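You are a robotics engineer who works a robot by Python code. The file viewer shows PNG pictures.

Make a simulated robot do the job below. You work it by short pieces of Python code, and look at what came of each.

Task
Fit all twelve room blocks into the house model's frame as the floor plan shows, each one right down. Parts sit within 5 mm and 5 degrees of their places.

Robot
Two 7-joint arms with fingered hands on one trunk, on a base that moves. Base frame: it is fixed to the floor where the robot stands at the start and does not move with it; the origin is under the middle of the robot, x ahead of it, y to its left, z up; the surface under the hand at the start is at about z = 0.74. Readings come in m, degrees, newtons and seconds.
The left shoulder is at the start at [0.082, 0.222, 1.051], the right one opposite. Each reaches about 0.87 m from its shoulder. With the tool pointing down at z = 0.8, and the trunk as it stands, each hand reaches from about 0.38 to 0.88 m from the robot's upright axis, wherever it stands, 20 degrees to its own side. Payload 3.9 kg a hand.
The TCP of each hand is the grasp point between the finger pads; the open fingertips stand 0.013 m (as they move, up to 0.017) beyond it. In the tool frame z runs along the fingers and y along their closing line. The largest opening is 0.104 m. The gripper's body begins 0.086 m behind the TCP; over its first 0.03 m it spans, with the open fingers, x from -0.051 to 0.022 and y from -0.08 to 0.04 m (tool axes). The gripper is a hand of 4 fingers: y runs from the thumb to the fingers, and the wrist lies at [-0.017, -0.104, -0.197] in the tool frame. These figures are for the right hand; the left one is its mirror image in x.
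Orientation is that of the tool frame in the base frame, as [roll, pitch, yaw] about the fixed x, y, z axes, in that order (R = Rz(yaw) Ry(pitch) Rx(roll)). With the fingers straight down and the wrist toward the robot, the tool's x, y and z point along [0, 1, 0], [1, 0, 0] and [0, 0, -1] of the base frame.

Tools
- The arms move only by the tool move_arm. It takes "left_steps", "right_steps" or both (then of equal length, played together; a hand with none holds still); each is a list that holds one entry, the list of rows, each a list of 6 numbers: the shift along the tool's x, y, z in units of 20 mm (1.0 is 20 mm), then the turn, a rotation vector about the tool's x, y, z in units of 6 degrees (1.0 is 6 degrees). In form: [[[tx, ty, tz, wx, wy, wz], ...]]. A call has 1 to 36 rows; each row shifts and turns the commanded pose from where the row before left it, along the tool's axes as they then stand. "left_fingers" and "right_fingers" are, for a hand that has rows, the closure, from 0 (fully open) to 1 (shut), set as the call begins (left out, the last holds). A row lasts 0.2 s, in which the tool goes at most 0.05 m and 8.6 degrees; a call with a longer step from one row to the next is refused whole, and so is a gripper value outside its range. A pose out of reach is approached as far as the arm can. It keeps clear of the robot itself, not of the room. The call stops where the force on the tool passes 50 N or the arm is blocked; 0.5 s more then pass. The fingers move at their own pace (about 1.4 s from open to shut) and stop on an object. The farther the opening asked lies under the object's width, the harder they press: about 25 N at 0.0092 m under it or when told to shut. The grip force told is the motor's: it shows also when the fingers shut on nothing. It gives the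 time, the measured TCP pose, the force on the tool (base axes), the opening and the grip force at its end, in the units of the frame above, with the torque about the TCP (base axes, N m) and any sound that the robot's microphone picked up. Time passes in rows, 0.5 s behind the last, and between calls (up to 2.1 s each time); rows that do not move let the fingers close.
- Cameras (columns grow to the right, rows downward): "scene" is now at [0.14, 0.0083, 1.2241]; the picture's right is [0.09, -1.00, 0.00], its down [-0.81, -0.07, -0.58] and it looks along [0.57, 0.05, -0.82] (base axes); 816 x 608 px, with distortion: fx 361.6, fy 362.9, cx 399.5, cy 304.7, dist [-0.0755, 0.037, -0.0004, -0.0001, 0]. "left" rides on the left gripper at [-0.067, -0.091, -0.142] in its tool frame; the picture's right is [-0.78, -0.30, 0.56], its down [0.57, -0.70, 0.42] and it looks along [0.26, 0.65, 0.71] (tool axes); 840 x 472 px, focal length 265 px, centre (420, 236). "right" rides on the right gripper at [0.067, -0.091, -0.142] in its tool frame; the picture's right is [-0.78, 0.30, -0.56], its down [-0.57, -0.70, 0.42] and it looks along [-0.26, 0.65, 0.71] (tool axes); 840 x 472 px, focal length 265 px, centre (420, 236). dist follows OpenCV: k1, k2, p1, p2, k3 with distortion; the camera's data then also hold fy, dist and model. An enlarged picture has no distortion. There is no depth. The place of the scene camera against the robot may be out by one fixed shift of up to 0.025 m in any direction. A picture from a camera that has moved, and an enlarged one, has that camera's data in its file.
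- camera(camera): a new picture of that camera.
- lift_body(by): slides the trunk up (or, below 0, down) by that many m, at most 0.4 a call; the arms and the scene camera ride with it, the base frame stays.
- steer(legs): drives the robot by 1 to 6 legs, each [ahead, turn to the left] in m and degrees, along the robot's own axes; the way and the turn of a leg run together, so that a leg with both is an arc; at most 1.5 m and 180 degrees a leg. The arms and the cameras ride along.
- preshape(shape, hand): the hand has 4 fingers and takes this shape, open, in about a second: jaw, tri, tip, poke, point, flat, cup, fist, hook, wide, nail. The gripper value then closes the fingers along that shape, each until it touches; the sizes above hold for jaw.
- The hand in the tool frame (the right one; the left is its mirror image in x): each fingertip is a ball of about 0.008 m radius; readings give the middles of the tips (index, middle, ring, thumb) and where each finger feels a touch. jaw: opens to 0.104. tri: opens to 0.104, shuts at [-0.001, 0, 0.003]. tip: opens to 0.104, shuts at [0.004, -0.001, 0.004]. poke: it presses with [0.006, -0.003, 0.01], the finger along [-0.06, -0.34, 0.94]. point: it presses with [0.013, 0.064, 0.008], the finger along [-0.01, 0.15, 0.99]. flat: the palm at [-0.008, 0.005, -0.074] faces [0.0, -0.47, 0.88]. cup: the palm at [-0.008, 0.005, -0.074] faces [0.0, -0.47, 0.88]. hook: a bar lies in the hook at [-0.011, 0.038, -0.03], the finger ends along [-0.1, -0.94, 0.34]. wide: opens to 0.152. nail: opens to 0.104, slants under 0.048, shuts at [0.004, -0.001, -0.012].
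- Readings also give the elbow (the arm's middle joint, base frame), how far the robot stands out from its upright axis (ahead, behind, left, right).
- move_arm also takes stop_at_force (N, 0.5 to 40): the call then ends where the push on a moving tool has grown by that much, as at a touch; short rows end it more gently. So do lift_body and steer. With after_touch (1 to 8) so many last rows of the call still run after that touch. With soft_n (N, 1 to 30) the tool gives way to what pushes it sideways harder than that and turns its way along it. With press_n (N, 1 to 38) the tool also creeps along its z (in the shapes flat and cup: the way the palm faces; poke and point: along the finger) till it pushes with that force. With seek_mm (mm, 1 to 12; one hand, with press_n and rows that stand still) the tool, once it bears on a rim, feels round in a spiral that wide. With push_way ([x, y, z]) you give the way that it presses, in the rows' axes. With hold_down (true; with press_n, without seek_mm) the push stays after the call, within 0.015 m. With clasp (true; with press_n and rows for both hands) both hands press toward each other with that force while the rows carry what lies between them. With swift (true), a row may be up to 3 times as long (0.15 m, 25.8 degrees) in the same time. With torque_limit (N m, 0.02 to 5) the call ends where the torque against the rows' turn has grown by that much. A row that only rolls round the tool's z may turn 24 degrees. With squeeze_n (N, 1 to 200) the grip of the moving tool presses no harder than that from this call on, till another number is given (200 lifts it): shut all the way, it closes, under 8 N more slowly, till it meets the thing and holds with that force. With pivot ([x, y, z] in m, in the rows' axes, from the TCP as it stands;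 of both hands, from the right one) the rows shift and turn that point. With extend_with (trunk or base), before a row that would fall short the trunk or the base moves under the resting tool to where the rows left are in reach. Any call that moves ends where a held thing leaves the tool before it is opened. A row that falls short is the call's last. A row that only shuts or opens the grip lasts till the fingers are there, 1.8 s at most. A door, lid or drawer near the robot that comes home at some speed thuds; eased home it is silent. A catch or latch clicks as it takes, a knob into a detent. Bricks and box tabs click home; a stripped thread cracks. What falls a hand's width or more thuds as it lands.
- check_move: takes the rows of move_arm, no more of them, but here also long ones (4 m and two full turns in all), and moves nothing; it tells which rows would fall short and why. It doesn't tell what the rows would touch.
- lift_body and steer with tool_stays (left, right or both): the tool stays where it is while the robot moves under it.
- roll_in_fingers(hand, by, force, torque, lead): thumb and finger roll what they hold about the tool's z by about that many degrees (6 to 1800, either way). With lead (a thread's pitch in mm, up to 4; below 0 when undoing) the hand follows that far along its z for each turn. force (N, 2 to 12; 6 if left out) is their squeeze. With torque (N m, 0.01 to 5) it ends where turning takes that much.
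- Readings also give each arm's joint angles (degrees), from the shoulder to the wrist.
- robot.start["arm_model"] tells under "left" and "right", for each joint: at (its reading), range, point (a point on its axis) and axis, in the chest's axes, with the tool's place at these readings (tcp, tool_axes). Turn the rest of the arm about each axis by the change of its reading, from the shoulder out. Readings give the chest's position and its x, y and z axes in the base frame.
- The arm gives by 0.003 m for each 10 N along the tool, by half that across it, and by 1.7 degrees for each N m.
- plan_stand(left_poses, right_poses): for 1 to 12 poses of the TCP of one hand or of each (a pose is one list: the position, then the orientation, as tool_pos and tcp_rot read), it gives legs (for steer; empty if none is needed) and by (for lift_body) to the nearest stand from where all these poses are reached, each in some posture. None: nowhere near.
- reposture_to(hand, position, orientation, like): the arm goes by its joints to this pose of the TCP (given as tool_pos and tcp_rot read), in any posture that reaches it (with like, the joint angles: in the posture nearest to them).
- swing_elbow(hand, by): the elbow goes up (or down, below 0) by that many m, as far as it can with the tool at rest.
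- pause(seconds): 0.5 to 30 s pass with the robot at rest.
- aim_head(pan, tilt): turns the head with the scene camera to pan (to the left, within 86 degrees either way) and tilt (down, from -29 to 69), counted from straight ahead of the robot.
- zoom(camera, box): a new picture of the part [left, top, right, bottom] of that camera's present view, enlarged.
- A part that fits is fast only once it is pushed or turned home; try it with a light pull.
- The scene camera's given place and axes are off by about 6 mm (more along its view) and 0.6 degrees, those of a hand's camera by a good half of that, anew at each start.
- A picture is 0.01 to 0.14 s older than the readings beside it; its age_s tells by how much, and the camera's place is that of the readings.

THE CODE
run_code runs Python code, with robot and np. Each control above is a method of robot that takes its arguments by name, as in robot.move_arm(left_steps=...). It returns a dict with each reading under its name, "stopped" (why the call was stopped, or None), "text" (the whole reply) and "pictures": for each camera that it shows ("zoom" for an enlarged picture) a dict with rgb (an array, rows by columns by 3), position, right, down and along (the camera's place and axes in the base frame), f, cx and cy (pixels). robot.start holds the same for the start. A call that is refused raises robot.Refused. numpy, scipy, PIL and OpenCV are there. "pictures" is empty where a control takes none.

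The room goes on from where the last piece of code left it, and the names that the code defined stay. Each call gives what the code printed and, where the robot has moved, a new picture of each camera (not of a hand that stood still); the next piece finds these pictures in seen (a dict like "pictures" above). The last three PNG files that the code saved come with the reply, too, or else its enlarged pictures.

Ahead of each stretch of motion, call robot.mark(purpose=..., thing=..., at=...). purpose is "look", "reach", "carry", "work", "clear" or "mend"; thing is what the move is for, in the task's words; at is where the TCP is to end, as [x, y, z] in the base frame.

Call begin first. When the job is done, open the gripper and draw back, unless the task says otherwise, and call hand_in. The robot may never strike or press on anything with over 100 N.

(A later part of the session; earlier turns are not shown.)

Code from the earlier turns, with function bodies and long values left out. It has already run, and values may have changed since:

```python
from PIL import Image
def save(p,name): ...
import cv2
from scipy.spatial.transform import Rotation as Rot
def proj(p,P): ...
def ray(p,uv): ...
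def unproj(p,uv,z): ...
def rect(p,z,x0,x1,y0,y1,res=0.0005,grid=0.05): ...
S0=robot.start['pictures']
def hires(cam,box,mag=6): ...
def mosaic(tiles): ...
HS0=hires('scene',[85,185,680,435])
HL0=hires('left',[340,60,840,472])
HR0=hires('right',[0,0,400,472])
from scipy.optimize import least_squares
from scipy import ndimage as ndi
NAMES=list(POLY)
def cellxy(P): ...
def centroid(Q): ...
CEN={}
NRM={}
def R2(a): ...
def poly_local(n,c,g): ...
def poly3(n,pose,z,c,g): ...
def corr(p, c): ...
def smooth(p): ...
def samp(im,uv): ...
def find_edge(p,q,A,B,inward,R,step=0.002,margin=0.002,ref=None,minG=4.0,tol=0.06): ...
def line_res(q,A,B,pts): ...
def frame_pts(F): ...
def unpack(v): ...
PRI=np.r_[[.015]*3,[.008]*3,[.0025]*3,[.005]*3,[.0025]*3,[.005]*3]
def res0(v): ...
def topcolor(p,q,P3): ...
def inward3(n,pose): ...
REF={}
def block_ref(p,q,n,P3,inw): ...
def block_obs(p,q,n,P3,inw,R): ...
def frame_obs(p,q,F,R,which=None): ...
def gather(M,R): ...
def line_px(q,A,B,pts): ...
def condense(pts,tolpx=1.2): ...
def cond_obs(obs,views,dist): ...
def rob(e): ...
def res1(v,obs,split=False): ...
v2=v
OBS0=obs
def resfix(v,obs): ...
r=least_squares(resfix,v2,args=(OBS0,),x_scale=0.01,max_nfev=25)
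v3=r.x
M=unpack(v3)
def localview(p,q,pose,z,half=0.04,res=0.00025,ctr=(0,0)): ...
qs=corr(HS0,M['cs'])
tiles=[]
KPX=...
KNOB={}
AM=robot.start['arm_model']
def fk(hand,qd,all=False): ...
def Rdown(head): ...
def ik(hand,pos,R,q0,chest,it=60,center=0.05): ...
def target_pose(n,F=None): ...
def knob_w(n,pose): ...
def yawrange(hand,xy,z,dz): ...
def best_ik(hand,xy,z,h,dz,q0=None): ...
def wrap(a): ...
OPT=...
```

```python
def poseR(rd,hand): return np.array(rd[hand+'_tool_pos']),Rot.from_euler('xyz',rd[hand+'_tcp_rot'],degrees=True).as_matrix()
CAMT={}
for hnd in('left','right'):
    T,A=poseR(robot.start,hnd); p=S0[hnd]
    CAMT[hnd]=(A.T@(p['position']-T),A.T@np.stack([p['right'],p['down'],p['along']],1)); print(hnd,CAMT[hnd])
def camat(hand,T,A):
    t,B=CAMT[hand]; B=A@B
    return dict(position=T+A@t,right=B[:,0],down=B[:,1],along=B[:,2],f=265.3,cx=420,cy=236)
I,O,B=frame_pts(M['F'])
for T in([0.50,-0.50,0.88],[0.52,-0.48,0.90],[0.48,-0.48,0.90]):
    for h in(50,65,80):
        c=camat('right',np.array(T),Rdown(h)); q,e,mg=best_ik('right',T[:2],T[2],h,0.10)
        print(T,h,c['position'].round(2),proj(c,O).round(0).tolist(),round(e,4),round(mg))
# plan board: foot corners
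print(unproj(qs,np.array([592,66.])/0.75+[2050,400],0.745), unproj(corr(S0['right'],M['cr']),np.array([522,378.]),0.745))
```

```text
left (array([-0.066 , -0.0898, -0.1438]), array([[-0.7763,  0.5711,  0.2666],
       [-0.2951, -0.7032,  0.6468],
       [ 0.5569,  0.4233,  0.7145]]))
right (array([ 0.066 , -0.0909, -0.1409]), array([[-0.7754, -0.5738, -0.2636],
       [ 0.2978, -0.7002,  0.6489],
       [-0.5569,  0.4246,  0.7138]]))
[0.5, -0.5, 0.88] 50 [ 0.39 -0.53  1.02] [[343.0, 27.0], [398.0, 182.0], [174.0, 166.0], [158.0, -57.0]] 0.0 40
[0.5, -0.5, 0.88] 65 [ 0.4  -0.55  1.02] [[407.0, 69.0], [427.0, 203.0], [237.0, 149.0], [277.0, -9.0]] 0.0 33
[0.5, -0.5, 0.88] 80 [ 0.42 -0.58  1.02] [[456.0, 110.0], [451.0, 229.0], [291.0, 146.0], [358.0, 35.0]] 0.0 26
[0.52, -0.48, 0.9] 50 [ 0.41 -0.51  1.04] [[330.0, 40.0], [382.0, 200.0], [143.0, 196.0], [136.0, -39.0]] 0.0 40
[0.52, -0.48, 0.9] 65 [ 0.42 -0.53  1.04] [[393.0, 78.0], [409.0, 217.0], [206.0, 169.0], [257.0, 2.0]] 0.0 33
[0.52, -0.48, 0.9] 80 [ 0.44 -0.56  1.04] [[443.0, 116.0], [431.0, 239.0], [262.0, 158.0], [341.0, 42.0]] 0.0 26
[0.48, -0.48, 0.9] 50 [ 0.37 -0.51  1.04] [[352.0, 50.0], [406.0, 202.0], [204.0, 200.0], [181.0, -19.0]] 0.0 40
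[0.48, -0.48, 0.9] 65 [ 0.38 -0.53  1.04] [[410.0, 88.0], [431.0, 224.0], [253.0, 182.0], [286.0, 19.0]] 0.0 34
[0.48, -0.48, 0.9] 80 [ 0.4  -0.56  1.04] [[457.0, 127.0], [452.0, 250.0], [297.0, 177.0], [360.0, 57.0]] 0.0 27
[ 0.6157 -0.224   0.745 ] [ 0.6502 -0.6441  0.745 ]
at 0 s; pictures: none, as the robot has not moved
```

```python
from scipy.spatial.transform import Slerp
CMD={h:[np.array(robot.start[h+'_tool_pos']),Rdown(0)] for h in('left','right')}
LOG=[]; LAST={'rd':robot.start}
def heading(A): return np.degrees(np.arctan2(A[1,1],A[0,1]))
def rows_from(hand,poses):
    T,A=CMD[hand]; rows=[]
    for T2,A2 in poses:
        rows.append([*(A.T@(T2-T)/0.02),*(np.degrees(Rot.from_matrix(A.T@A2).as_rotvec())/6)]); T,A=T2,A2
    return [[float(round(x,5)) for x in r] for r in rows]
def ease(n,ramp=0.25):
    t=(np.arange(n)+0.5)/n; v=np.minimum(1,np.minimum(t,1-t)/ramp); v=np.sin(v*np.pi/2)
    return np.cumsum(v)/v.sum()
def line(hand,T1,h1,n,R1=None):
    T0,A0=CMD[hand]; h0=heading(A0); s=ease(n)
    return [(T0+(np.array(T1)-T0)*k,Rdown(h0+(h1-h0)*k)) for k in s]
def brief(rd,hand='left'):
    T,A=poseR(rd,hand)
    print('t',rd['time_s'],'stopped:',rd['stopped'],'| pos',T,'cmd',CMD[hand][0],'rot',rd[hand+'_tcp_rot'],'F',rd[hand+'_contact_force'],'tq',rd[hand+'_torque'],'gap',rd[hand+'_finger_gap'],'grip',rd[hand+'_gripper_force'],'q',rd[hand+'_joint angles'],'chest',rd['chest position'])
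def go(left=None,right=None,check=True,**kw):
    a={}
    if left is not None: a['left_steps']=[rows_from('left',left)]
    if right is not None: a['right_steps']=[rows_from('right',right)]
    rd=robot.move_arm(**a,**kw); LAST['rd']=rd
    for h,p in(('left',left),('right',right)):
        if p is not None:
            CMD[h]=[p[-1][0].copy(),p[-1][1].copy()]
            LOG.append((h,CMD[h][0].copy(),CMD[h][1].copy(),{k:v for k,v in rd.items() if k!='pictures'},{c:{k:v for k,v in pp.items() if k!='rgb'} for c,pp in rd['pictures'].items()}))
            brief(rd,h)
    return rd
robot.mark(purpose='reach',thing='master room block',at=[0.65,0.25,0.82])
rd=robot.lift_body(by=0.10,tool_stays='both'); print(rd['text'])
rd=robot.preshape(shape='tip',hand='left'); LAST['rd']=rd; print(rd['text'])
kw_=knob_w('MASTER',M['pose']['MASTER']); hM=wrap(np.degrees(M['pose']['MASTER'][2])-90)
for h in('left','right'): CMD[h][0]=np.array(rd[h+'_tool_pos'])
pl=line('left',[*kw_,0.815],hM,16); pr=line('right',[0.51,-0.49,0.91],55,16)
print(robot.check_move(left_steps=[rows_from('left',pl)],right_steps=[rows_from('right',pr)])['text'])
```

```text
time_s: 2.1
left_tool_pos: [0.4727, 0.2061, 0.9888]
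left_tcp_rot: [180.0, 0.0, 89.9]
left_contact_force: [-0.5, -0.1, 0.1]
left_torque: [0.0, -0.01, -0.03]
left_finger_gap: 0.1037
left_gripper_force: 0.0
left_shape: jaw
left_fingertips: [[-0.0116, 0.058, 0.0029], [0.0108, 0.0603, 0.004], [0.035, 0.06, -0.0004], [0.0001, -0.0599, 0.0012]]
left_joint angles: [17.9, 49.1, -13.9, 143.7, 36.7, -103.4, 50.0]
left_elbow: [0.1814, 0.4304, 0.9708]
right_tool_pos: [0.5486, -0.2609, 0.9815]
right_tcp_rot: [180.0, 0.0, 89.9]
right_contact_force: [-0.4, 0.1, -1.0]
right_torque: [0.03, 0.0, -0.04]
right_finger_gap: 0.1036
right_gripper_force: 0.0
right_shape: jaw
right_fingertips: [[0.0127, 0.0592, 0.0021], [-0.0107, 0.0597, 0.0048], [-0.035, 0.0598, 0.0001], [-0.0001, -0.0603, 0.0008]]
right_joint angles: [21.5, 36.6, -6.0, 126.3, 30.7, -101.8, 30.5]
right_elbow: [0.2052, -0.3832, 0.9424]
trunk travel left (down, up): [-0.6, 0.34]
robot x, y, heading: [0.0005, 0.0006, 0.1]
stands out: [0.625, 0.235, 0.505, 0.46]
chest position: [0.0006, 0.0002, 1.1474]
chest axes: [[1.0, 0.0, -0.0001], [0.0, 1.0, 0.0], [0.0001, 0.0, 1.0]]
head pan, tilt: [5.3, 54.8]
time_s: 3.0
left_tool_pos: [0.4717, 0.206, 0.9899]
left_tcp_rot: [180.0, 0.0, 89.9]
left_contact_force: [1.1, 1.0, 0.2]
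left_torque: [0.02, -0.02, 0.01]
left_finger_gap: 0.0983
left_gripper_force: 0.1
left_shape: tip
left_fingertips: [[-0.0119, 0.058, 0.0026], [0.0108, -0.0032, -0.0453], [0.0298, -0.0071, -0.0521], [0.0001, -0.0599, 0.0012]]
left_joint angles: [18.0, 49.1, -13.8, 143.7, 36.8, -103.5, 50.1]
left_elbow: [0.1814, 0.4304, 0.9708]
right_tool_pos: [0.5475, -0.2615, 0.9822]
right_tcp_rot: [180.0, 0.0, 89.9]
right_contact_force: [-0.5, -0.5, -0.2]
right_torque: [0.0, 0.0, -0.02]
right_finger_gap: 0.1036
right_gripper_force: 0.1
right_shape: jaw
right_fingertips: [[0.0127, 0.0592, 0.0021], [-0.0107, 0.0597, 0.0048], [-0.035, 0.0598, 0.0001], [-0.0001, -0.0603, 0.0008]]
right_joint angles: [21.6, 36.6, -6.0, 126.3, 30.8, -101.9, 30.5]
right_elbow: [0.2067, -0.3828, 0.9425]
trunk travel left (down, up): [-0.6, 0.34]
robot x, y, heading: [0.0005, 0.0006, 0.1]
stands out: [0.625, 0.235, 0.505, 0.46]
chest position: [0.0006, 0.0002, 1.1473]
chest axes: [[1.0, 0.0, -0.0001], [0.0, 1.0, 0.0], [0.0001, 0.0, 1.0]]
head pan, tilt: [5.3, 54.8]
every row is in reach
left fingertips at the last pose, as now bent (base frame): [[0.659, 0.309, 0.812], [0.64, 0.247, 0.86], [0.621, 0.241, 0.867], [0.655, 0.19, 0.814]]
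right fingertips at the last pose, as now bent (base frame): [[0.533, -0.434, 0.907], [0.553, -0.447, 0.906], [0.572, -0.461, 0.91], [0.475, -0.539, 0.909]]
at 3 s; pictures: scene, left
```

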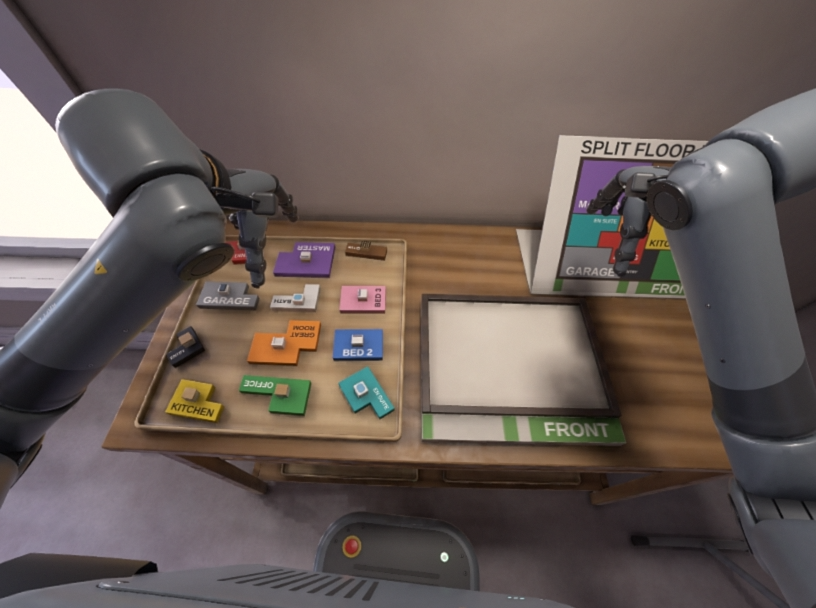

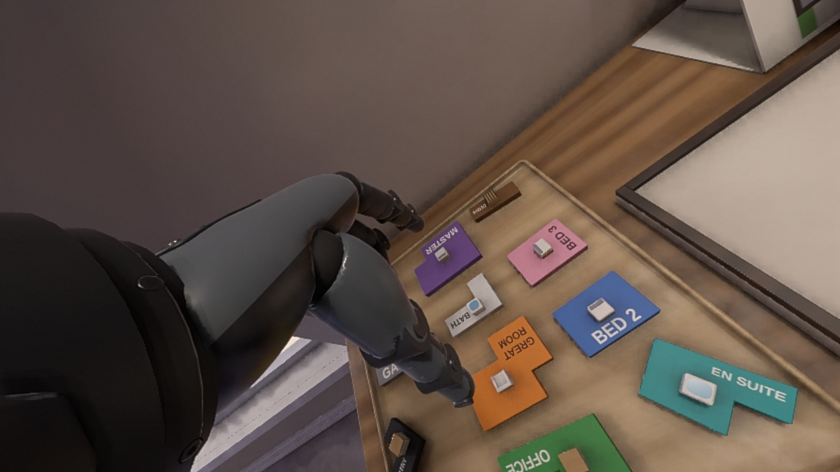

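```python
print(seen['left']['position'],S0['left']['position'],seen['scene']['position'])
CMD['left'][0]=np.array([0.4721,0.2062,0.9890]); CMD['right'][0]=np.array([0.5477,-0.2614,0.9824])
ax,ay=Rdown(hM)[:,0],Rdown(hM)[:,1]
pl=line('left',np.r_[kw_,0.805]+ax*0.004,hM,16); pr=line('right',[0.51,-0.49,0.91],55,16)
rd=go(left=pl,right=pr,left_fingers=0.55)
print(rd['left_fingertips'])
def cam_tcp(hand,p):
    B=np.stack([p['right'],p['down'],p['along']],1); A=B@np.linalg.inv(CAMT[hand][1]); 
    t=np.array([-0.067 if hand=='left' else 0.067,-0.091,-0.142])
    return p['position']-A@t,A
for h in('left','right'):
    T,A=cam_tcp(h,rd['pictures'][h]); print(h,T,Rot.from_matrix(A).as_euler('xyz',degrees=True),fk(h,rd[h+'_joint angles'])[0]+rd['chest position'])
```

```text
[0.3822 0.1408 1.1321] [0.3819 0.1408 1.1321] [0.1399 0.0083 1.3243]
t 6.7 stopped: None | pos [0.6472 0.2494 0.8051] cmd [0.6457 0.2495 0.805 ] rot [-179.9, 0.2, -176.3] F [1.3, -0.5, -0.2] tq [-0.01, -0.01, 0.03] gap 0.0465 grip 0.0 q [47.7, 22.2, -40.2, 64.6, 15.7, -113.1, 122.3] chest [0.0017, 0.0004, 1.1469]
t 6.7 stopped: None | pos [ 0.5111 -0.4896  0.9105] cmd [ 0.51 -0.49  0.91] rot [-180.0, -0.2, 145.2] F [-1.4, 0.9, -0.8] tq [-0.01, 0.02, 0.04] gap 0.1036 grip 0.1 q [14.9, 50.5, 21.5, 89.0, 79.1, -101.2, -54.5] chest [0.0017, 0.0004, 1.1469]
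[[-0.0101, 0.0294, 0.0038], [0.0109, -0.0028, -0.0456], [0.0307, -0.0077, -0.0542], [0.0, -0.0321, 0.0027]]
Traceback (most recent call last):
  File "code16", line 13, in <module>
    T,A=cam_tcp(h,rd['pictures'][h]); print(h,T,Rot.from_matrix(A).as_euler('xyz',degrees=True),fk(h,rd[h+'_joint angles'])[0]+rd['chest position'])
                  ~~~~~~~~~~~~~~^^^
KeyError: 'left'
at 7 s; pictures: scene, right, left
```

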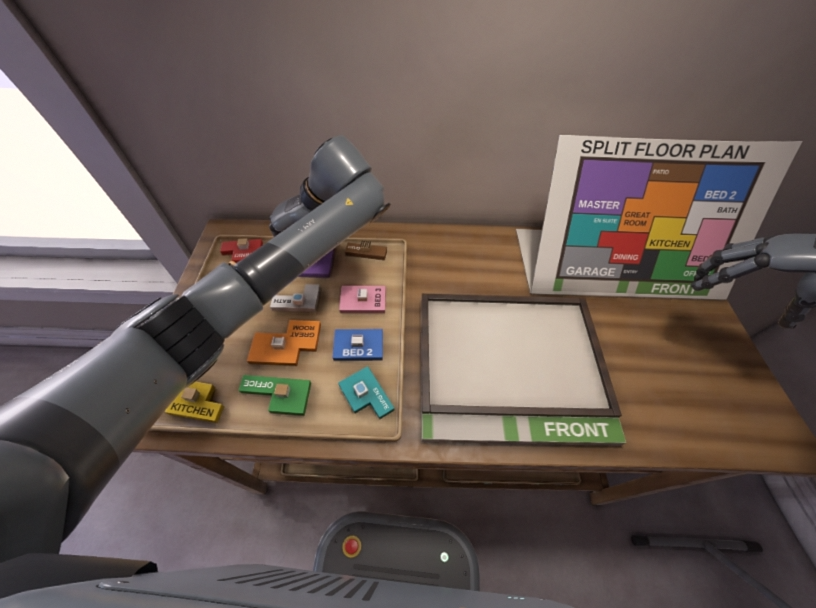

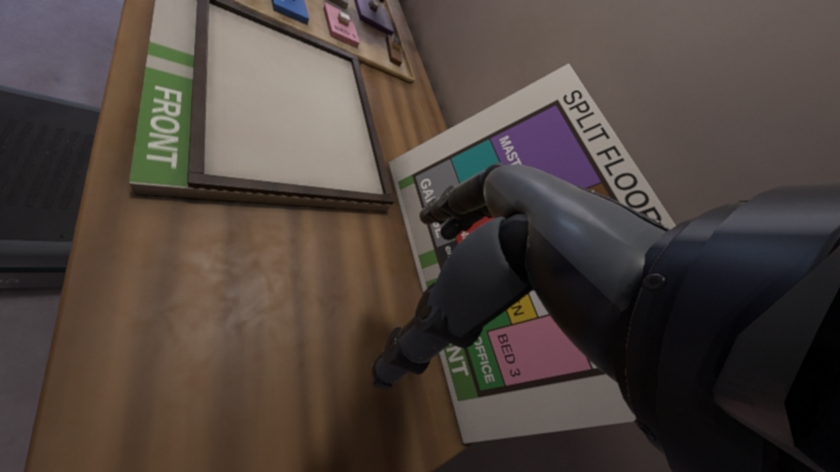

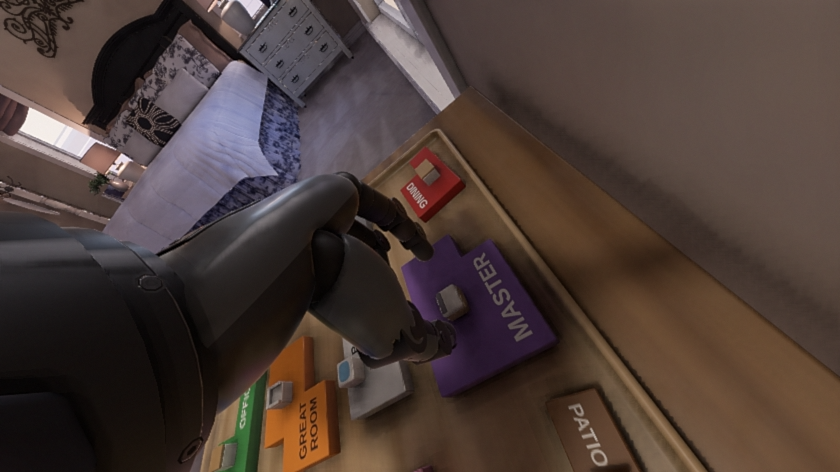

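```python
z=robot.zoom(camera='scene',box=[530,130,800,305]); Image.fromarray(z['pictures']['zoom']['rgb']).save('a.png')
for h in('left','right'):
    T,A=cam_tcp(h,seen[h]); print(h,T,Rot.from_matrix(A).as_euler('xyz',degrees=True),fk(h,rd[h+'_joint angles'])[0]+rd['chest position'])
HS1=hires('scene',[130,225,640,450],4); HL1=hires('left',[190,130,680,472],4); HR1=hires('right',[120,0,420,220],6); RD1=rd
z=robot.zoom(camera='left',box=[340,190,560,380]); Image.fromarray(z['pictures']['zoom']['rgb']).save('b.png')
```

```text
left [0.6474 0.2507 0.8068] [ 179.904     0.2157 -176.3332] [0.6481 0.2506 0.8061]
right [ 0.5113 -0.4905  0.9099] [-179.9453   -0.1722  145.067 ] [ 0.5116 -0.4891  0.9097]
at 7 s; pictures: a.png, b.png
```

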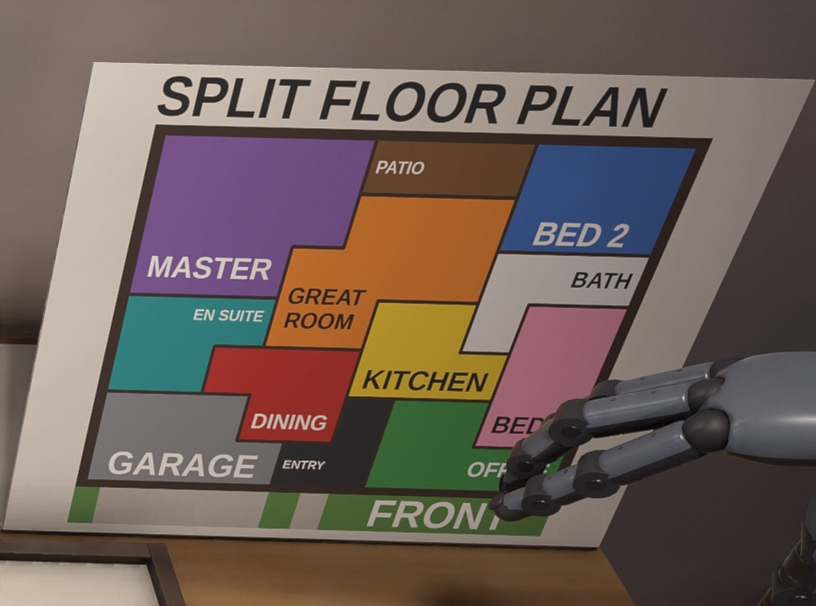

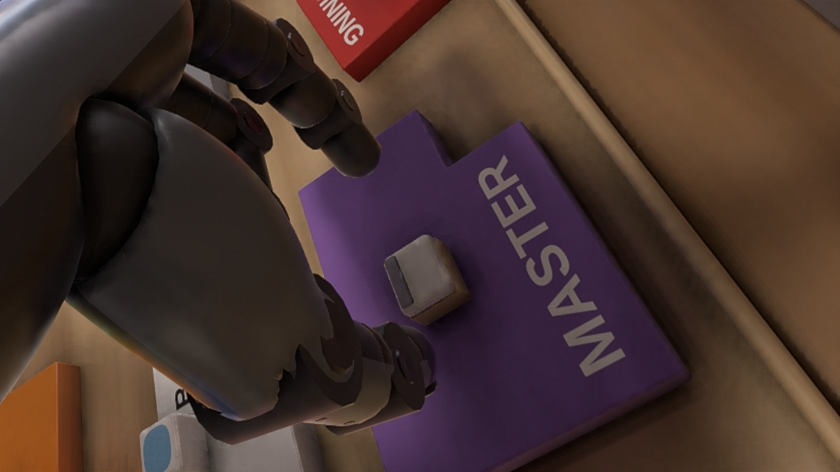

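```python
UP=np.array([0,0,1.]); C=0.030; TH=0.012
def base_uv(p,uv,cam):  # mosaic pixel -> pixel of the plain picture
    return np.array([420,236])+(uv-[p['cx'],p['cy']])*265.3/p['f']
HANDMASK={'left':np.array([(0,205),(150,245),(290,180),(345,166),(365,180),(405,200),(437,250),(430,262),(412,256),(392,245),(398,275),(420,315),(455,320),(460,345),(430,362),(370,372),(310,315),(265,375),(215,440),(195,472),(0,472)],np.float32),
          'right':np.array([(840,180),(670,220),(550,175),(495,160),(440,185),(415,210),(425,230),(455,240),(415,315),(368,365),(375,395),(420,380),(470,342),(530,300),(620,380),(650,472),(840,472)],np.float32)}
def unmasked(p,pts):
    m=p.get('mask')
    if m is None or len(pts)==0: return pts
    b=base_uv(p,pts,None); return pts[[cv2.pointPolygonTest(m,(float(u),float(v)),True)<-1 for u,v in b]]
def bevel(A,B,N,Z,cam,r):
    """shift of the seen edge from the sharp corner; arrays (n,3)"""
    v=cam-(A+B)/2; a=(v*N).sum(-1); b=(v*Z).sum(-1); L=np.hypot(a,b); a,b=a/L,b/L
    mn=np.where(a<0,b,0.7071); mz=np.where(a<0,-a,0.7071)
    return r*((mn-1)[...,None]*N+(mz-1)[...,None]*Z),a
def find_edge2(p,q,A,B,inward,R,ref=None,step=0.0015,margin=0.002,minG=0.8,tol=0.06):
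    L=np.linalg.norm(B-A); n=max(2,int((L-2*margin)/step))
    ts=np.linspace(margin/L,1-margin/L,n); P=A+(B-A)*ts[:,None]
    if ((P-q['position'])@q['along']).min()<0.03: return np.zeros((0,2))
    uv=proj(q,P); tg=uv[-1]-uv[0]; tg/=np.linalg.norm(tg); nr=np.array([tg[1],-tg[0]])
    im=smooth(p); H,W=im.shape[:2]
    if not((uv[:,0]>0)&(uv[:,0]<W)&(uv[:,1]>0)&(uv[:,1]<H)).any(): return np.zeros((0,2))
    sc=(proj(q,P+inward*0.001)-uv)@nr
    if sc.mean()>0: nr=-nr
    pxmm=np.abs(sc).mean()
    if pxmm<0.3: return np.zeros((0,2))
    Rp=max(2.5,R*1000*pxmm); ex=max(3.5,1.0*pxmm); sg=max(1.0,0.22*pxmm)
    s=np.arange(-Rp-ex-3*sg,Rp+ex+3*sg,0.5); tw=max(3,0.7*pxmm)
    prof=np.mean([samp(im,uv[:,None,:]+s[None,:,None]*nr+k*tg) for k in np.linspace(-tw,tw,7)],0)
    G=np.linalg.norm(ndi.gaussian_filter1d(prof,2*sg,axis=1,order=1)*2*sg,axis=2)
    out=[]; k=int(2*ex)
    for i in range(n):
        e=uv[i]+np.outer([s[0],s[-1]],nr)
        if e.min()<3 or e[:,0].max()>W-4 or e[:,1].max()>H-4 or prof[i].sum(1).min()<0.5: continue
        g=G[i]; c=np.where((np.abs(s[1:-1])<=Rp)&(g[1:-1]>=g[:-2])&(g[1:-1]>g[2:])&(g[1:-1]>minG))[0]+1
        if ref is not None and len(c):
            col=prof[i,np.maximum(0,c-k)]; kk=col.sum(1)/ref.sum()
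            c=c[(np.linalg.norm(col/col.sum(1)[:,None]-ref/ref.sum(),axis=1)<tol)&(kk>0.5)&(kk<1.7)]
        if not len(c): continue
        gm=g[c].max(); j=c[g[c]>=(0.7 if ref is not None else 1)*gm][0]
        d=0.5*(g[j-1]-g[j+1])/(g[j-1]-2*g[j]+g[j+1])
        out.append(uv[i]+(s[j]+0.5*d)*nr)
    return unmasked(p,np.array(out).reshape(-1,2))
def block_edges(n,pose,g):
    """pose: x,y,yaw,z,tiltx,tilty -> A,B,N,Z"""
    Rm=Rot.from_rotvec([pose[4],pose[5],0]).as_matrix()@Rot.from_rotvec([0,0,pose[2]]).as_matrix()
    Q=poly_local(n,C,g); A=np.c_[Q,np.zeros(len(Q))]@Rm.T+[pose[0],pose[1],pose[3]]
    return A,np.roll(A,-1,0),np.c_[NRM[n],np.zeros(len(Q))]@Rm.T,np.tile(Rm[:,2],(len(Q),1))
def block_ref2(p,q,n,A,B,N):
    pts=np.concatenate([A[i]+(B[i]-A[i])*np.linspace(.12,.88,14)[:,None]-N[i]*0.003 for i in range(len(A))])
    if ((pts-q['position'])@q['along']).min()<0.02: return None
    uv=proj(q,pts); H,W=p['rgb'].shape[:2]
    uv=unmasked(p,uv[(uv.min(1)>2)&(uv[:,0]<W-2)&(uv[:,1]<H-2)])
    if len(uv)<5: return None
    col=samp(smooth(p),uv); col=col[col.sum(1)>5]; r0=REF[n]
    if len(col)<5: return None
    d=np.linalg.norm(col/col.sum(1)[:,None]-r0/r0.sum(),axis=1); k=col.sum(1)/r0.sum()
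    good=(d<(0.13 if n not in('GARAGE','ENTRY','BATH') else 0.06))&(k>0.3)&(k<1.6)
    return np.median(col[good],0) if good.sum()>=5 else None
REF['ENTRY']=np.array([62,60,65.])
def meas_block(p,q,n,pose,g,R,r=0.0007,placed=False):
    A,B,N,Z=block_edges(n,pose,g); ref=block_ref2(p,q,n,A,B,N)
    if ref is None: return []
    sh,a=bevel(A,B,N,Z,q['position'],r); o=[]
    for i in range(len(A)):
        if not placed and 0.0<a[i]*TH<0.0018: continue
        pts=find_edge2(p,q,A[i]+sh[i],B[i]+sh[i],-N[i],R,ref=ref,tol=0.07)
        if len(pts)<5: continue
        d=np.linalg.norm((A[i]+B[i])/2-q['position']); c=condense(pts,max(0.8,0.00015*q['f']/d))
        if c is None or c[1]<5 or c[1]<0.4*len(pts): continue
        o.append((i,c[0],min(1,c[1]/14)**.5/np.hypot(0.00012/d,0.5/q['f'])))
    return o
def frame_edges(F):
    I,O,B=frame_pts(F); A=np.r_[I,O,B]; Bb=np.r_[np.roll(I,-1,0),np.roll(O,-1,0),np.roll(B,-1,0)]
    n=np.c_[np.array([[1,0],[0,-1],[-1,0],[0,1.]])@R2(F[2]).T,np.zeros(4)]
    return A,Bb,np.r_[-n,n,0*n],np.r_[np.tile(UP,(8,1)),np.zeros((4,3))]+1e-9
def meas_frame(p,q,F,R,r=0.0007,skip=()):
    A,B,N,Z=frame_edges(F); sh,a=bevel(A,B,N,Z,q['position'],r); o=[]
    for i in range(12):
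        if i in skip: continue
        if i<8 and a[i]>0: continue
        if i>=8 and a[i-8]<0.15: continue
        inw=-N[i] if i<8 else -N[i-8]
        pts=find_edge2(p,q,A[i]+sh[i],B[i]+sh[i],inw,R,step=0.003,margin=0.005,minG=1.5)
        if len(pts)<8: continue
        d=np.linalg.norm((A[i]+B[i])/2-q['position']); c=condense(pts,max(0.9,0.00015*q['f']/d))
        if c is None or c[1]<8 or c[1]<0.4*len(pts): continue
        o.append((i,c[0],min(1,c[1]/20)**.5/np.hypot(0.00012/d,0.5/q['f'])))
    return o
def edge_res(q,E,idx,pts,w,r):
    A,B,N,Z=[e[idx] for e in E]; sh,_=bevel(A,B,N,Z,q['position'],r)
    n=np.cross(A+sh-q['position'],B-A); n/=np.linalg.norm(n,axis=1)[:,None]
    d=ray(q,pts); d/=np.linalg.norm(d,axis=-1)[...,None]
    return (d*n[:,None,:]).sum(-1)*w[:,None]
# the estimate: named parameter blocks
X={'cs':M['cs'].copy(),'cl':M['cl'].copy(),'cr':M['cr'].copy(),'geo':np.array([0.0006,0.0007,M['z']]),'F':M['F'].copy()}
SIG={'cs':PRI[:6],'cl':PRI[6:12],'cr':PRI[12:18]}; MU={}
for n in NAMES: X['t_'+n]=M['pose'][n].copy()
VIEWS={}
def add_view(name,p,cam,objs,sig=(0.0004,0.0008)):
    if cam in HANDMASK and 'mask' not in p: p['mask']=HANDMASK[cam]
    VIEWS[name]=dict(p=p,cam='c'+cam[0],objs=list(objs),obs={}); X['v_'+name]=np.zeros(6); SIG['v_'+name]=np.r_[[sig[0]]*3,[sig[1]]*3]
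def vcam(name,X_=None):
    X_=X_ or X; V=VIEWS[name]; return corr(V['p'],X_[V['cam']]+X_['v_'+name])
def opose(o,X_=None):
    X_=X_ or X; v=X_[o]
    if o[0]=='t': return np.r_[v,X_['geo'][2],0,0]
    if o[0]=='p': return np.r_[v,X_['zp'][0],0,0]
    return v
def oname(o): return o.split('_')[1]
def oedges(o,X_=None):
    X_=X_ or X
    return frame_edges(X_[o]) if o[0]=='F' else block_edges(oname(o),opose(o,X_),X_['geo'][0])
def measure(name,R,objs=None):
    V=VIEWS[name]; q=vcam(name)
    for o in objs or V['objs']:
        m=meas_frame(V['p'],q,X[o],R,skip=V.get('skip',())) if o[0]=='F' else meas_block(V['p'],q,oname(o),opose(o),X['geo'][0],R,placed=o[0]=='p')
        m=[e for e in m if (o,e[0]) not in V.get('bad',())]
        if m: V['obs'][o]=(np.array([e[0] for e in m]),np.array([e[1] for e in m]),np.array([e[2] for e in m]))
        else: V['obs'].pop(o,None)
def solve(free,views,iters=8,show=False):
    free=list(free); off={}; k=0
    for f in free: off[f]=k; k+=len(X[f])
    for it in range(iters):
        H=np.zeros((k,k)); b=np.zeros(k); allr=[]
        for f in free:
            sl=slice(off[f],off[f]+len(X[f]))
            if f in SIG: w=1/SIG[f]**2; H[sl,sl]+=np.diag(w); b[sl]+=w*(X[f]-MU.get(f,0))
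            else: H[sl,sl]+=np.eye(len(X[f]))*1e3
        for name in views:
            V=VIEWS[name]; q=vcam(name); qs_={}
            for f in(V['cam'],'v_'+name):
                if f in off and not qs_:
                    for j in range(6):
                        d=np.zeros(6); d[j]=1e-6; qs_[j]=corr(V['p'],X[V['cam']]+X['v_'+name]+d)
            for o,(idx,pts,w) in V['obs'].items():
                E=oedges(o); r0=edge_res(q,E,idx,pts,w,X['geo'][1]); cols=[];J=[]
                Jc=[(edge_res(qq,E,idx,pts,w,X['geo'][1])-r0).ravel()/1e-6 for qq in qs_.values()]
                for f in(V['cam'],'v_'+name):
                    if f in off: cols+=list(range(off[f],off[f]+6)); J+=Jc
                for f in(o,'geo','zp'):
                    if f in off and(f!='zp' or o[0]=='p'):
                        for j in range(len(X[f])):
                            X2=dict(X); X2[f]=X[f].copy(); X2[f][j]+=1e-6
                            cols.append(off[f]+j); J.append((edge_res(q,oedges(o,X2),idx,pts,w,X2['geo'][1])-r0).ravel()/1e-6)
                allr.append(r0.ravel())
                if not cols: continue
                J=np.array(J).T; sc=max(1.5,12/2**it); wt=np.repeat(1/(1+(r0**2).mean(1)/sc**2),2)
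                H[np.ix_(cols,cols)]+=J.T@(J*wt[:,None]); b[cols]+=J.T@(wt*r0.ravel())
        d=-np.linalg.solve(H,b)
        for f in free: X[f]=X[f]+d[off[f]:off[f]+len(X[f])]
    allr=np.concatenate(allr); sd=np.sqrt(np.diag(np.linalg.inv(H)))
    if show: print('n',len(allr),'median',np.median(np.abs(allr)).round(2),'>3:',(np.abs(allr)>3).sum())
    return {f:sd[off[f]:off[f]+len(X[f])] for f in free}
TRAY=['t_'+n for n in NAMES]
for p in(HL0,HR0,HS0): p.pop('sm',None)
HL0['mask']=np.array([(0,205),(150,245),(290,180),(345,166),(395,192),(428,215),(400,250),(392,262),(440,335),(478,380),(472,408),(400,375),(310,315),(265,375),(195,472),(0,472)],np.float32)
add_view('S0',HS0,'scene',TRAY+['F']); add_view('L0',HL0,'left',TRAY+['F']); add_view('R0',HR0,'right',['t_PATIO','t_BED3','t_MASTER','F'])
add_view('S1',HS1,'scene',[t for t in TRAY if t not in('t_GARAGE','t_ENTRY','t_MASTER')]+['F']); add_view('L1',HL1,'left',['t_MASTER','t_DINING','t_PATIO','t_BATH','t_GREAT']); add_view('R1',HR1,'right',['t_PATIO','t_BED3','t_BED2','t_MASTER','F'])
SIG['geo']=np.array([0.001,0.0004,0.02]); MU['geo']=np.array([0.0006,0.0007,0.756])
def overlay(name,objs=None,box=None,scale=1,gain=1.0):
    V=VIEWS[name]; q=vcam(name); im=np.clip(V['p']['rgb']*gain,0,255).astype(np.uint8).copy(); allp=[]
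    if box is None:
        pp=np.concatenate([proj(q,oedges(o)[0]) for o in objs or V['objs']]); H,W=im.shape[:2]
        box=[max(0,pp[:,0].min()-40),max(0,pp[:,1].min()-40),min(W,pp[:,0].max()+40),min(H,pp[:,1].max()+40)]
    l,t,r,b=map(int,box)
    if scale>10: scale=scale/max(r-l,b-t)
    im=cv2.resize(im[t:b,l:r],None,fx=scale,fy=scale,interpolation=cv2.INTER_AREA)
    tf=lambda u:tuple(np.clip((((np.array(u)-[l,t]+0.5)*scale-0.5)*16),-1e6,1e6).astype(int).tolist())
    for o in V['objs']:
        A,B,N,Z=oedges(o)
        for a,b_ in zip(A,B):
            if min((a-q['position'])@q['along'],(b_-q['position'])@q['along'])>0.02: cv2.line(im,tf(proj(q,a)),tf(proj(q,b_)),(0,255,0),1,cv2.LINE_AA,4)
        if o in V['obs']:
            for pp in V['obs'][o][1].reshape(-1,2): cv2.circle(im,tf(pp),40,(255,0,0),1,cv2.LINE_AA,4)
    return Image.fromarray(im)
overlay('L1',scale=900,gain=1.6).save('a.png'); overlay('R1',scale=900,gain=1.3).save('b.png')
```

```text
at 7 s; pictures: a.png, b.png
```

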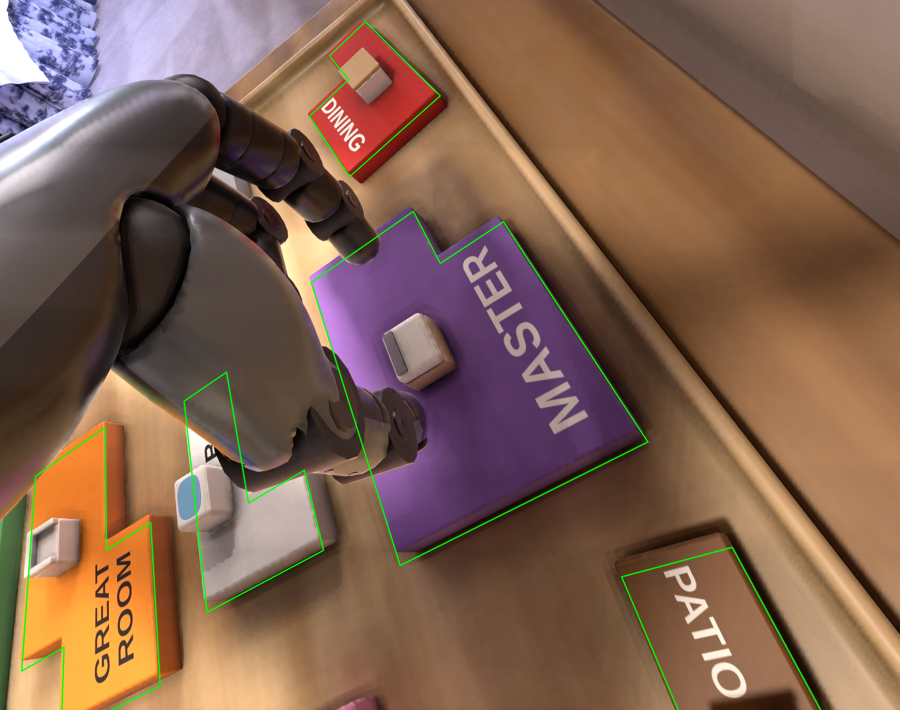

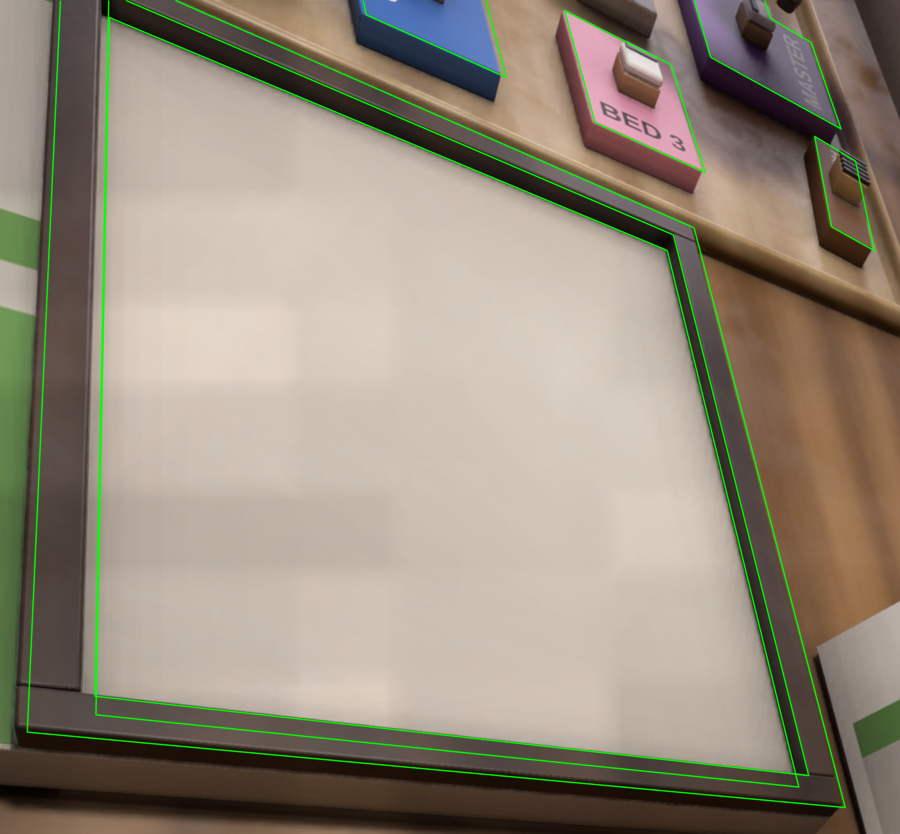

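```python
ALL=lambda:[k for k in X]
for n_ in('S0','L0','R0'): measure(n_,0.001)
for R in(0.005,0.003,0.0015,0.001):
    for n_ in('S1','L1','R1'): measure(n_,R)
    sd=solve(ALL(),list(VIEWS),show=True)
for n_ in VIEWS: measure(n_,0.0009)
sd=solve(ALL(),list(VIEWS),show=True)
def report(keys):
    for k in keys: print(k,(X[k]*1000).round(2),'+-',(sd[k]*1000).round(2) if k in sd else '')
report(['cs','cl','cr','geo','F','t_MASTER']+['v_'+n for n in VIEWS])
def resid(name,thr=3):
    V=VIEWS[name]; q=vcam(name); s=name+': '
    for o,(idx,pts,w) in V['obs'].items():
        r=edge_res(q,oedges(o),idx,pts,w,X['geo'][1]); d=np.linalg.norm(oedges(o)[0][idx]-q['position'],axis=1)
        for i,e,ww,dd in zip(idx,r,w,d):
            if np.abs(e).max()>thr: s+='%s/%d %s; '%(o,i,(e/ww*dd*1000).round(2).tolist())
    print(s)
for n_ in VIEWS: resid(n_)
overlay('L1',scale=900,gain=1.6).save('a.png'); overlay('R1',scale=900,gain=1.3).save('b.png')
```

```text
n 436 median 0.46 >3: 12
n 436 median 0.44 >3: 12
n 436 median 0.44 >3: 9
n 434 median 0.43 >3: 9
n 438 median 0.42 >3: 10
cs [  3.16 -16.35  -4.38  -8.04   2.18  -9.66] +- [0.79 1.18 1.52 0.82 1.03 1.06]
cl [ 0.   -0.2   1.59  3.57 -0.62 -7.2 ] +- [1.05 0.86 1.3  0.97 0.98 1.01]
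cr [-1.74  3.55 -4.49 -1.48 -7.27  4.55] +- [1.13 0.93 1.37 1.   1.05 0.99]
geo [  0.45   0.56 755.63] +- [0.05 0.2  1.78]
F [ 470.43 -170.62   67.51  105.54  150.48   12.55  766.87  757.88] +- [0.51 0.46 1.11 0.14 0.16 0.2  1.79 1.78]
t_MASTER [  652.98   254.03 -3074.72] +- [0.42 0.41 1.63]
v_S0 [-0.11  0.09 -0.07 -0.    0.13 -0.21] +- [0.33 0.33 0.3  0.62 0.61 0.58]
v_L0 [-0.07 -0.2   0.05 -0.16 -0.56  0.05] +- [0.37 0.37 0.35 0.7  0.7  0.63]
v_R0 [-0.09  0.1  -0.38 -0.6  -0.29 -0.18] +- [0.37 0.37 0.35 0.68 0.74 0.63]
v_S1 [ 0.11 -0.1   0.07 -0.08 -0.1   0.12] +- [0.33 0.33 0.3  0.62 0.61 0.58]
v_L1 [ 0.07  0.19 -0.01  0.25  0.54 -0.24] +- [0.37 0.37 0.35 0.7  0.71 0.63]
v_R1 [ 0.05 -0.01  0.26  0.56  0.1   0.3 ] +- [0.37 0.37 0.36 0.68 0.73 0.63]
S0: t_ENSUITE/3 [0.55, 0.31]; t_GARAGE/4 [0.63, 0.6]; t_ENTRY/2 [0.6, 0.68]; t_OFFICE/5 [0.53, 0.55]; 
L0: 
R0: F/9 [1.25, 0.95]; 
S1: 
L1: t_BATH/5 [0.52, 0.5]; 
R1:
at 7 s; pictures: a.png, b.png
```

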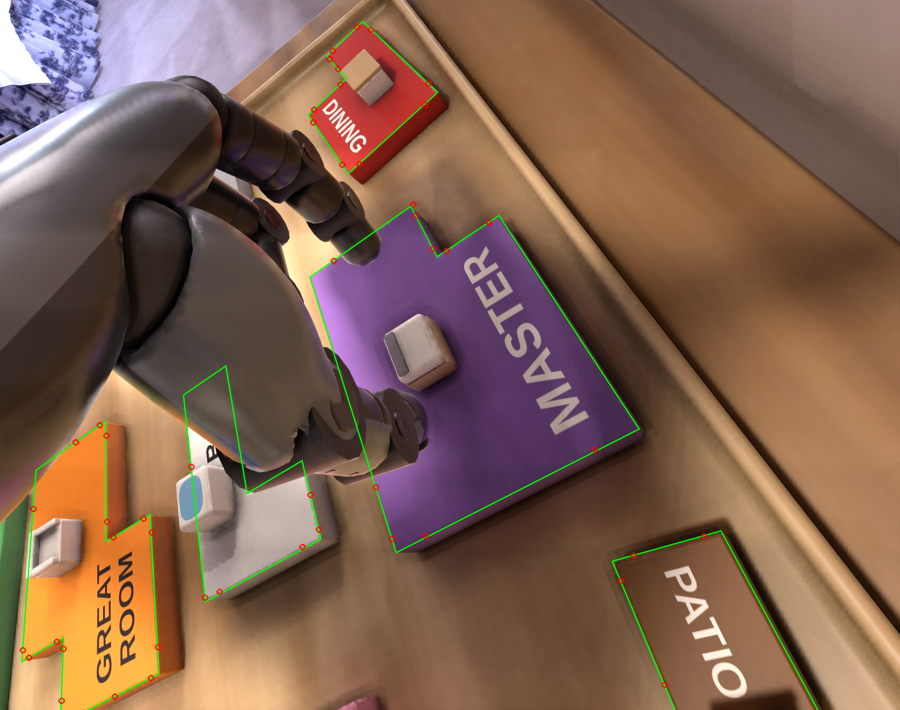

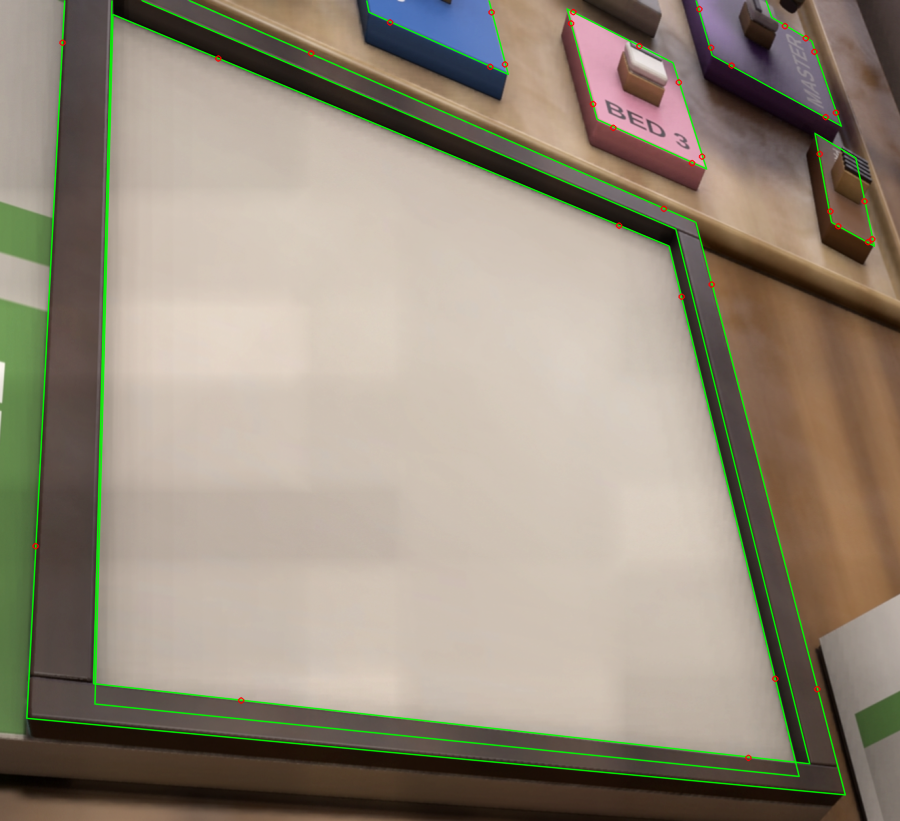

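```python
def knob_box(n,pose,h=0.016):
    Rm=Rot.from_rotvec([pose[4],pose[5],0]).as_matrix()@Rot.from_rotvec([0,0,pose[2]]).as_matrix()
    c=np.array([[sx*0.009+KNOB[n][0],sy*0.010+KNOB[n][1],z] for z in(0,h) for sx,sy in((1,1),(1,-1),(-1,-1),(-1,1))])
    return c@Rm.T+[pose[0],pose[1],pose[3]]
def draw_knob(name,o,rd=None,half=0.035,size=600,gain=1.8):
    V=VIEWS[name]; q=vcam(name); K=knob_box(oname(o),opose(o)); c=proj(q,K.mean(0)); rr=half*q['f']/((K.mean(0)-q['position'])@q['along'])
    s=size/(2*rr); Mx=np.array([[s,0,size/2-s*c[0]],[0,s,size/2-s*c[1]]])
    im=np.clip(cv2.warpAffine(V['p']['rgb'],Mx,(size,size),flags=cv2.INTER_CUBIC)*float(gain),0,255).astype(np.uint8)
    tf=lambda P:tuple((Mx@np.r_[proj(q,P),1]).round().astype(int).tolist())
    for i in range(4):
        for a,b in((i,(i+1)%4),(4+i,4+(i+1)%4),(i,i+4)): cv2.line(im,tf(K[a]),tf(K[b]),(0,255,0),1,cv2.LINE_AA)
    if rd is not None:
        T,A=cam_tcp('left',V['p'] if V['cam']=='cl' else rd['lp'])
        for k in(0,3):
            P=T+A@np.array(rd['left_fingertips'][k]); cv2.circle(im,tf(P),int(0.008*s*q['f']/np.linalg.norm(P-q['position'])),(255,255,0),1,cv2.LINE_AA)
    return im
Image.fromarray(np.hstack([draw_knob('L1','t_MASTER',RD1,half=0.05),np.vstack([draw_knob('L1','t_DINING',size=300,half=0.025),draw_knob('S1','t_DINING',size=300,half=0.025)]),np.vstack([draw_knob('L1','t_GREAT',size=300,half=0.03,gain=1),draw_knob('R1','t_BED3',size=300,half=0.025,gain=1)])])).save('a.png')
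```

```text
at 7 s; pictures: a.png
```

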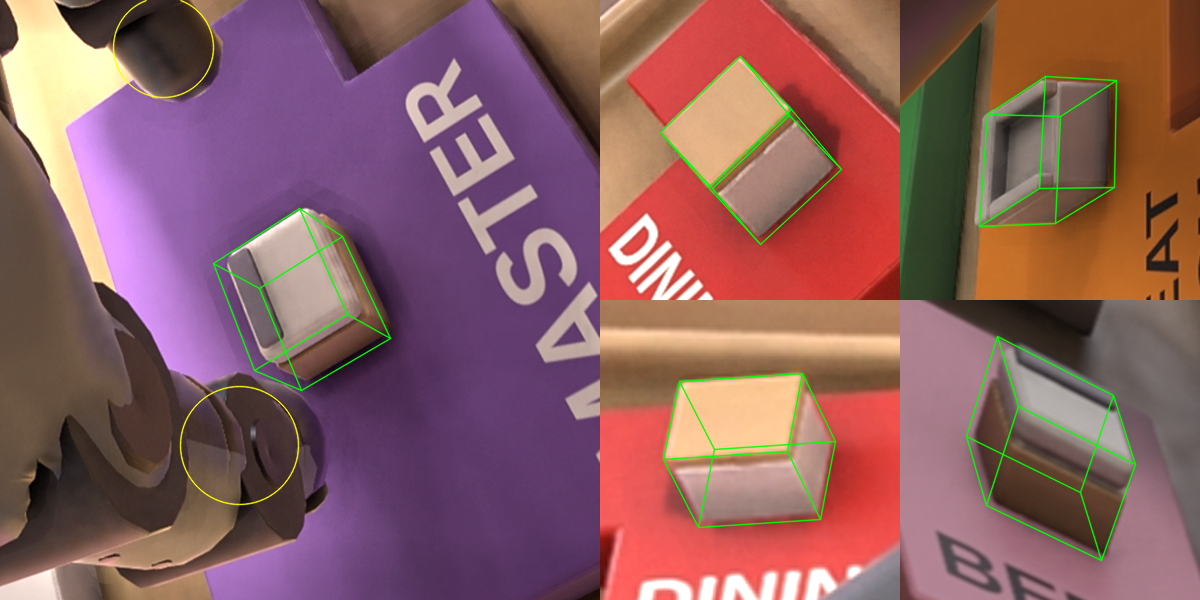

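```python
KNOB['MASTER']=np.array([0.0028,0.0027]); KNOB['BED2']=np.zeros(2); KNOB['BED3']=np.zeros(2)
MOUNT=np.array([-0.0665,-0.0904,-0.1427])
def tool_of(p):
    B=np.stack([p['right'],p['down'],p['along']],1); A=B@np.linalg.inv(CAMT['left'][1]); U,_,Vt=np.linalg.svd(A); A=U@Vt
    return p['position']-A@MOUNT,A
PINCH=np.array([-0.0042,-0.001,0]); GZ=0.0142
def grasp_pose(n,h,skew=0):
    ps=X['t_'+n]; k=KNOB[n].copy(); A=Rdown(h+skew)
    ax=R2(-ps[2])@Rdown(h)[:2,0]; k-=ax*np.clip(k@ax,-0.002,0.002)   # a little toward the centre of mass
    return np.r_[R2(ps[2])@k+ps[:2],X['geo'][2]+GZ]-A@PINCH,A
T,A=tool_of(HL1); off=T-CMD['left'][0]; print('offset',off)
G,_=grasp_pose('MASTER',hM); print(G)
robot.mark(purpose='reach',thing='master room block',at=G.tolist())
rd=go(left=line('left',G-off,hM,5),stop_at_force=6)
if rd['stopped'] is None:
    rd=go(left=[tuple(CMD['left'])],left_fingers=1.0,squeeze_n=12)
    print(rd['text'][:1200])
```

```text
offset [0.0023 0.0006 0.0011]
[0.6481 0.252  0.7698]
t 8.6 stopped: None | pos [0.6463 0.2529 0.7725] cmd [0.6458 0.2514 0.7687] rot [179.8, 0.3, -176.2] F [-0.6, -0.3, 2.8] tq [0.02, -0.05, 0.01] gap 0.0466 grip 0.0 q [47.1, 21.3, -43.0, 60.1, 16.6, -108.1, 124.1] chest [0.0006, -0.0003, 1.1483]
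t 9.3 stopped: None | pos [0.6468 0.2534 0.7728] cmd [0.6458 0.2514 0.7687] rot [179.8, 0.4, -176.2] F [0.5, 1.2, 5.2] tq [0.11, -0.06, 0.02] gap 0.0348 grip 0.0 q [47.1, 21.4, -43.0, 60.2, 16.5, -108.1, 124.1] chest [0.0008, -0.0, 1.1482]
time_s: 9.3
left_tool_pos: [0.6468, 0.2534, 0.7728]
left_tcp_rot: [179.8, 0.4, -176.2]
left_contact_force: [0.5, 1.2, 5.2]
left_mean force: [-0.39, 0.4, 3.64]
left_torque: [0.11, -0.06, 0.02]
left_finger_gap: 0.0348
left_gripper_force: 0.0
left_shape: tip
left_fingertips: [[-0.0087, 0.0255, 0.0047], [0.0109, -0.0028, -0.0456], [0.0307, -0.0077, -0.0542], [-0.0005, -0.0271, 0.0027]]
left_touch: [[-0.0124, 0.0258, 0.0132], -, -, [-0.003, -0.0295, 0.0127]]
left_joint angles: [47.1, 21.4, -43.0, 60.2, 16.5, -108.1, 124.1]
left_elbow: [0.3126, 0.2776, 0.9805]
right_tool_pos: [0.5091, -0.4889, 0.9084]
right_tcp_rot: [-180.0, -0.1, 145.2]
right_contact_force: [-0.6, -0.4, -0.3]
right_mean force: [0.14, -0.3, -0.04]
right_torque: [0.01, 0.02, -0.01]
right_finger_gap: 0.1036
right_gripper_force: 0.1
right_shape: jaw
right_fingertips: [[0.0127, 0.0592, 0.0021], [-0.0107, 0.0597, 0.0048], [-0.035, 0.0598, 0.0001], [-0.0001, -0.0603, 0.0008]]
right_joint angles: [14.8, 50.4, 21.4, 89.0, 79.0, -101.0, -54.4]
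right_elbow: [0.163, -0.4454, 0.9871]
left joints allow a turn about the tool's z of: [190.0, -30.0]
trunk travel left (down, up): [-0.6, 0.34]
robot x, y, heading: [0.0005, 0.0006, 0.1]
st
at 9 s; pictures: scene, left
```

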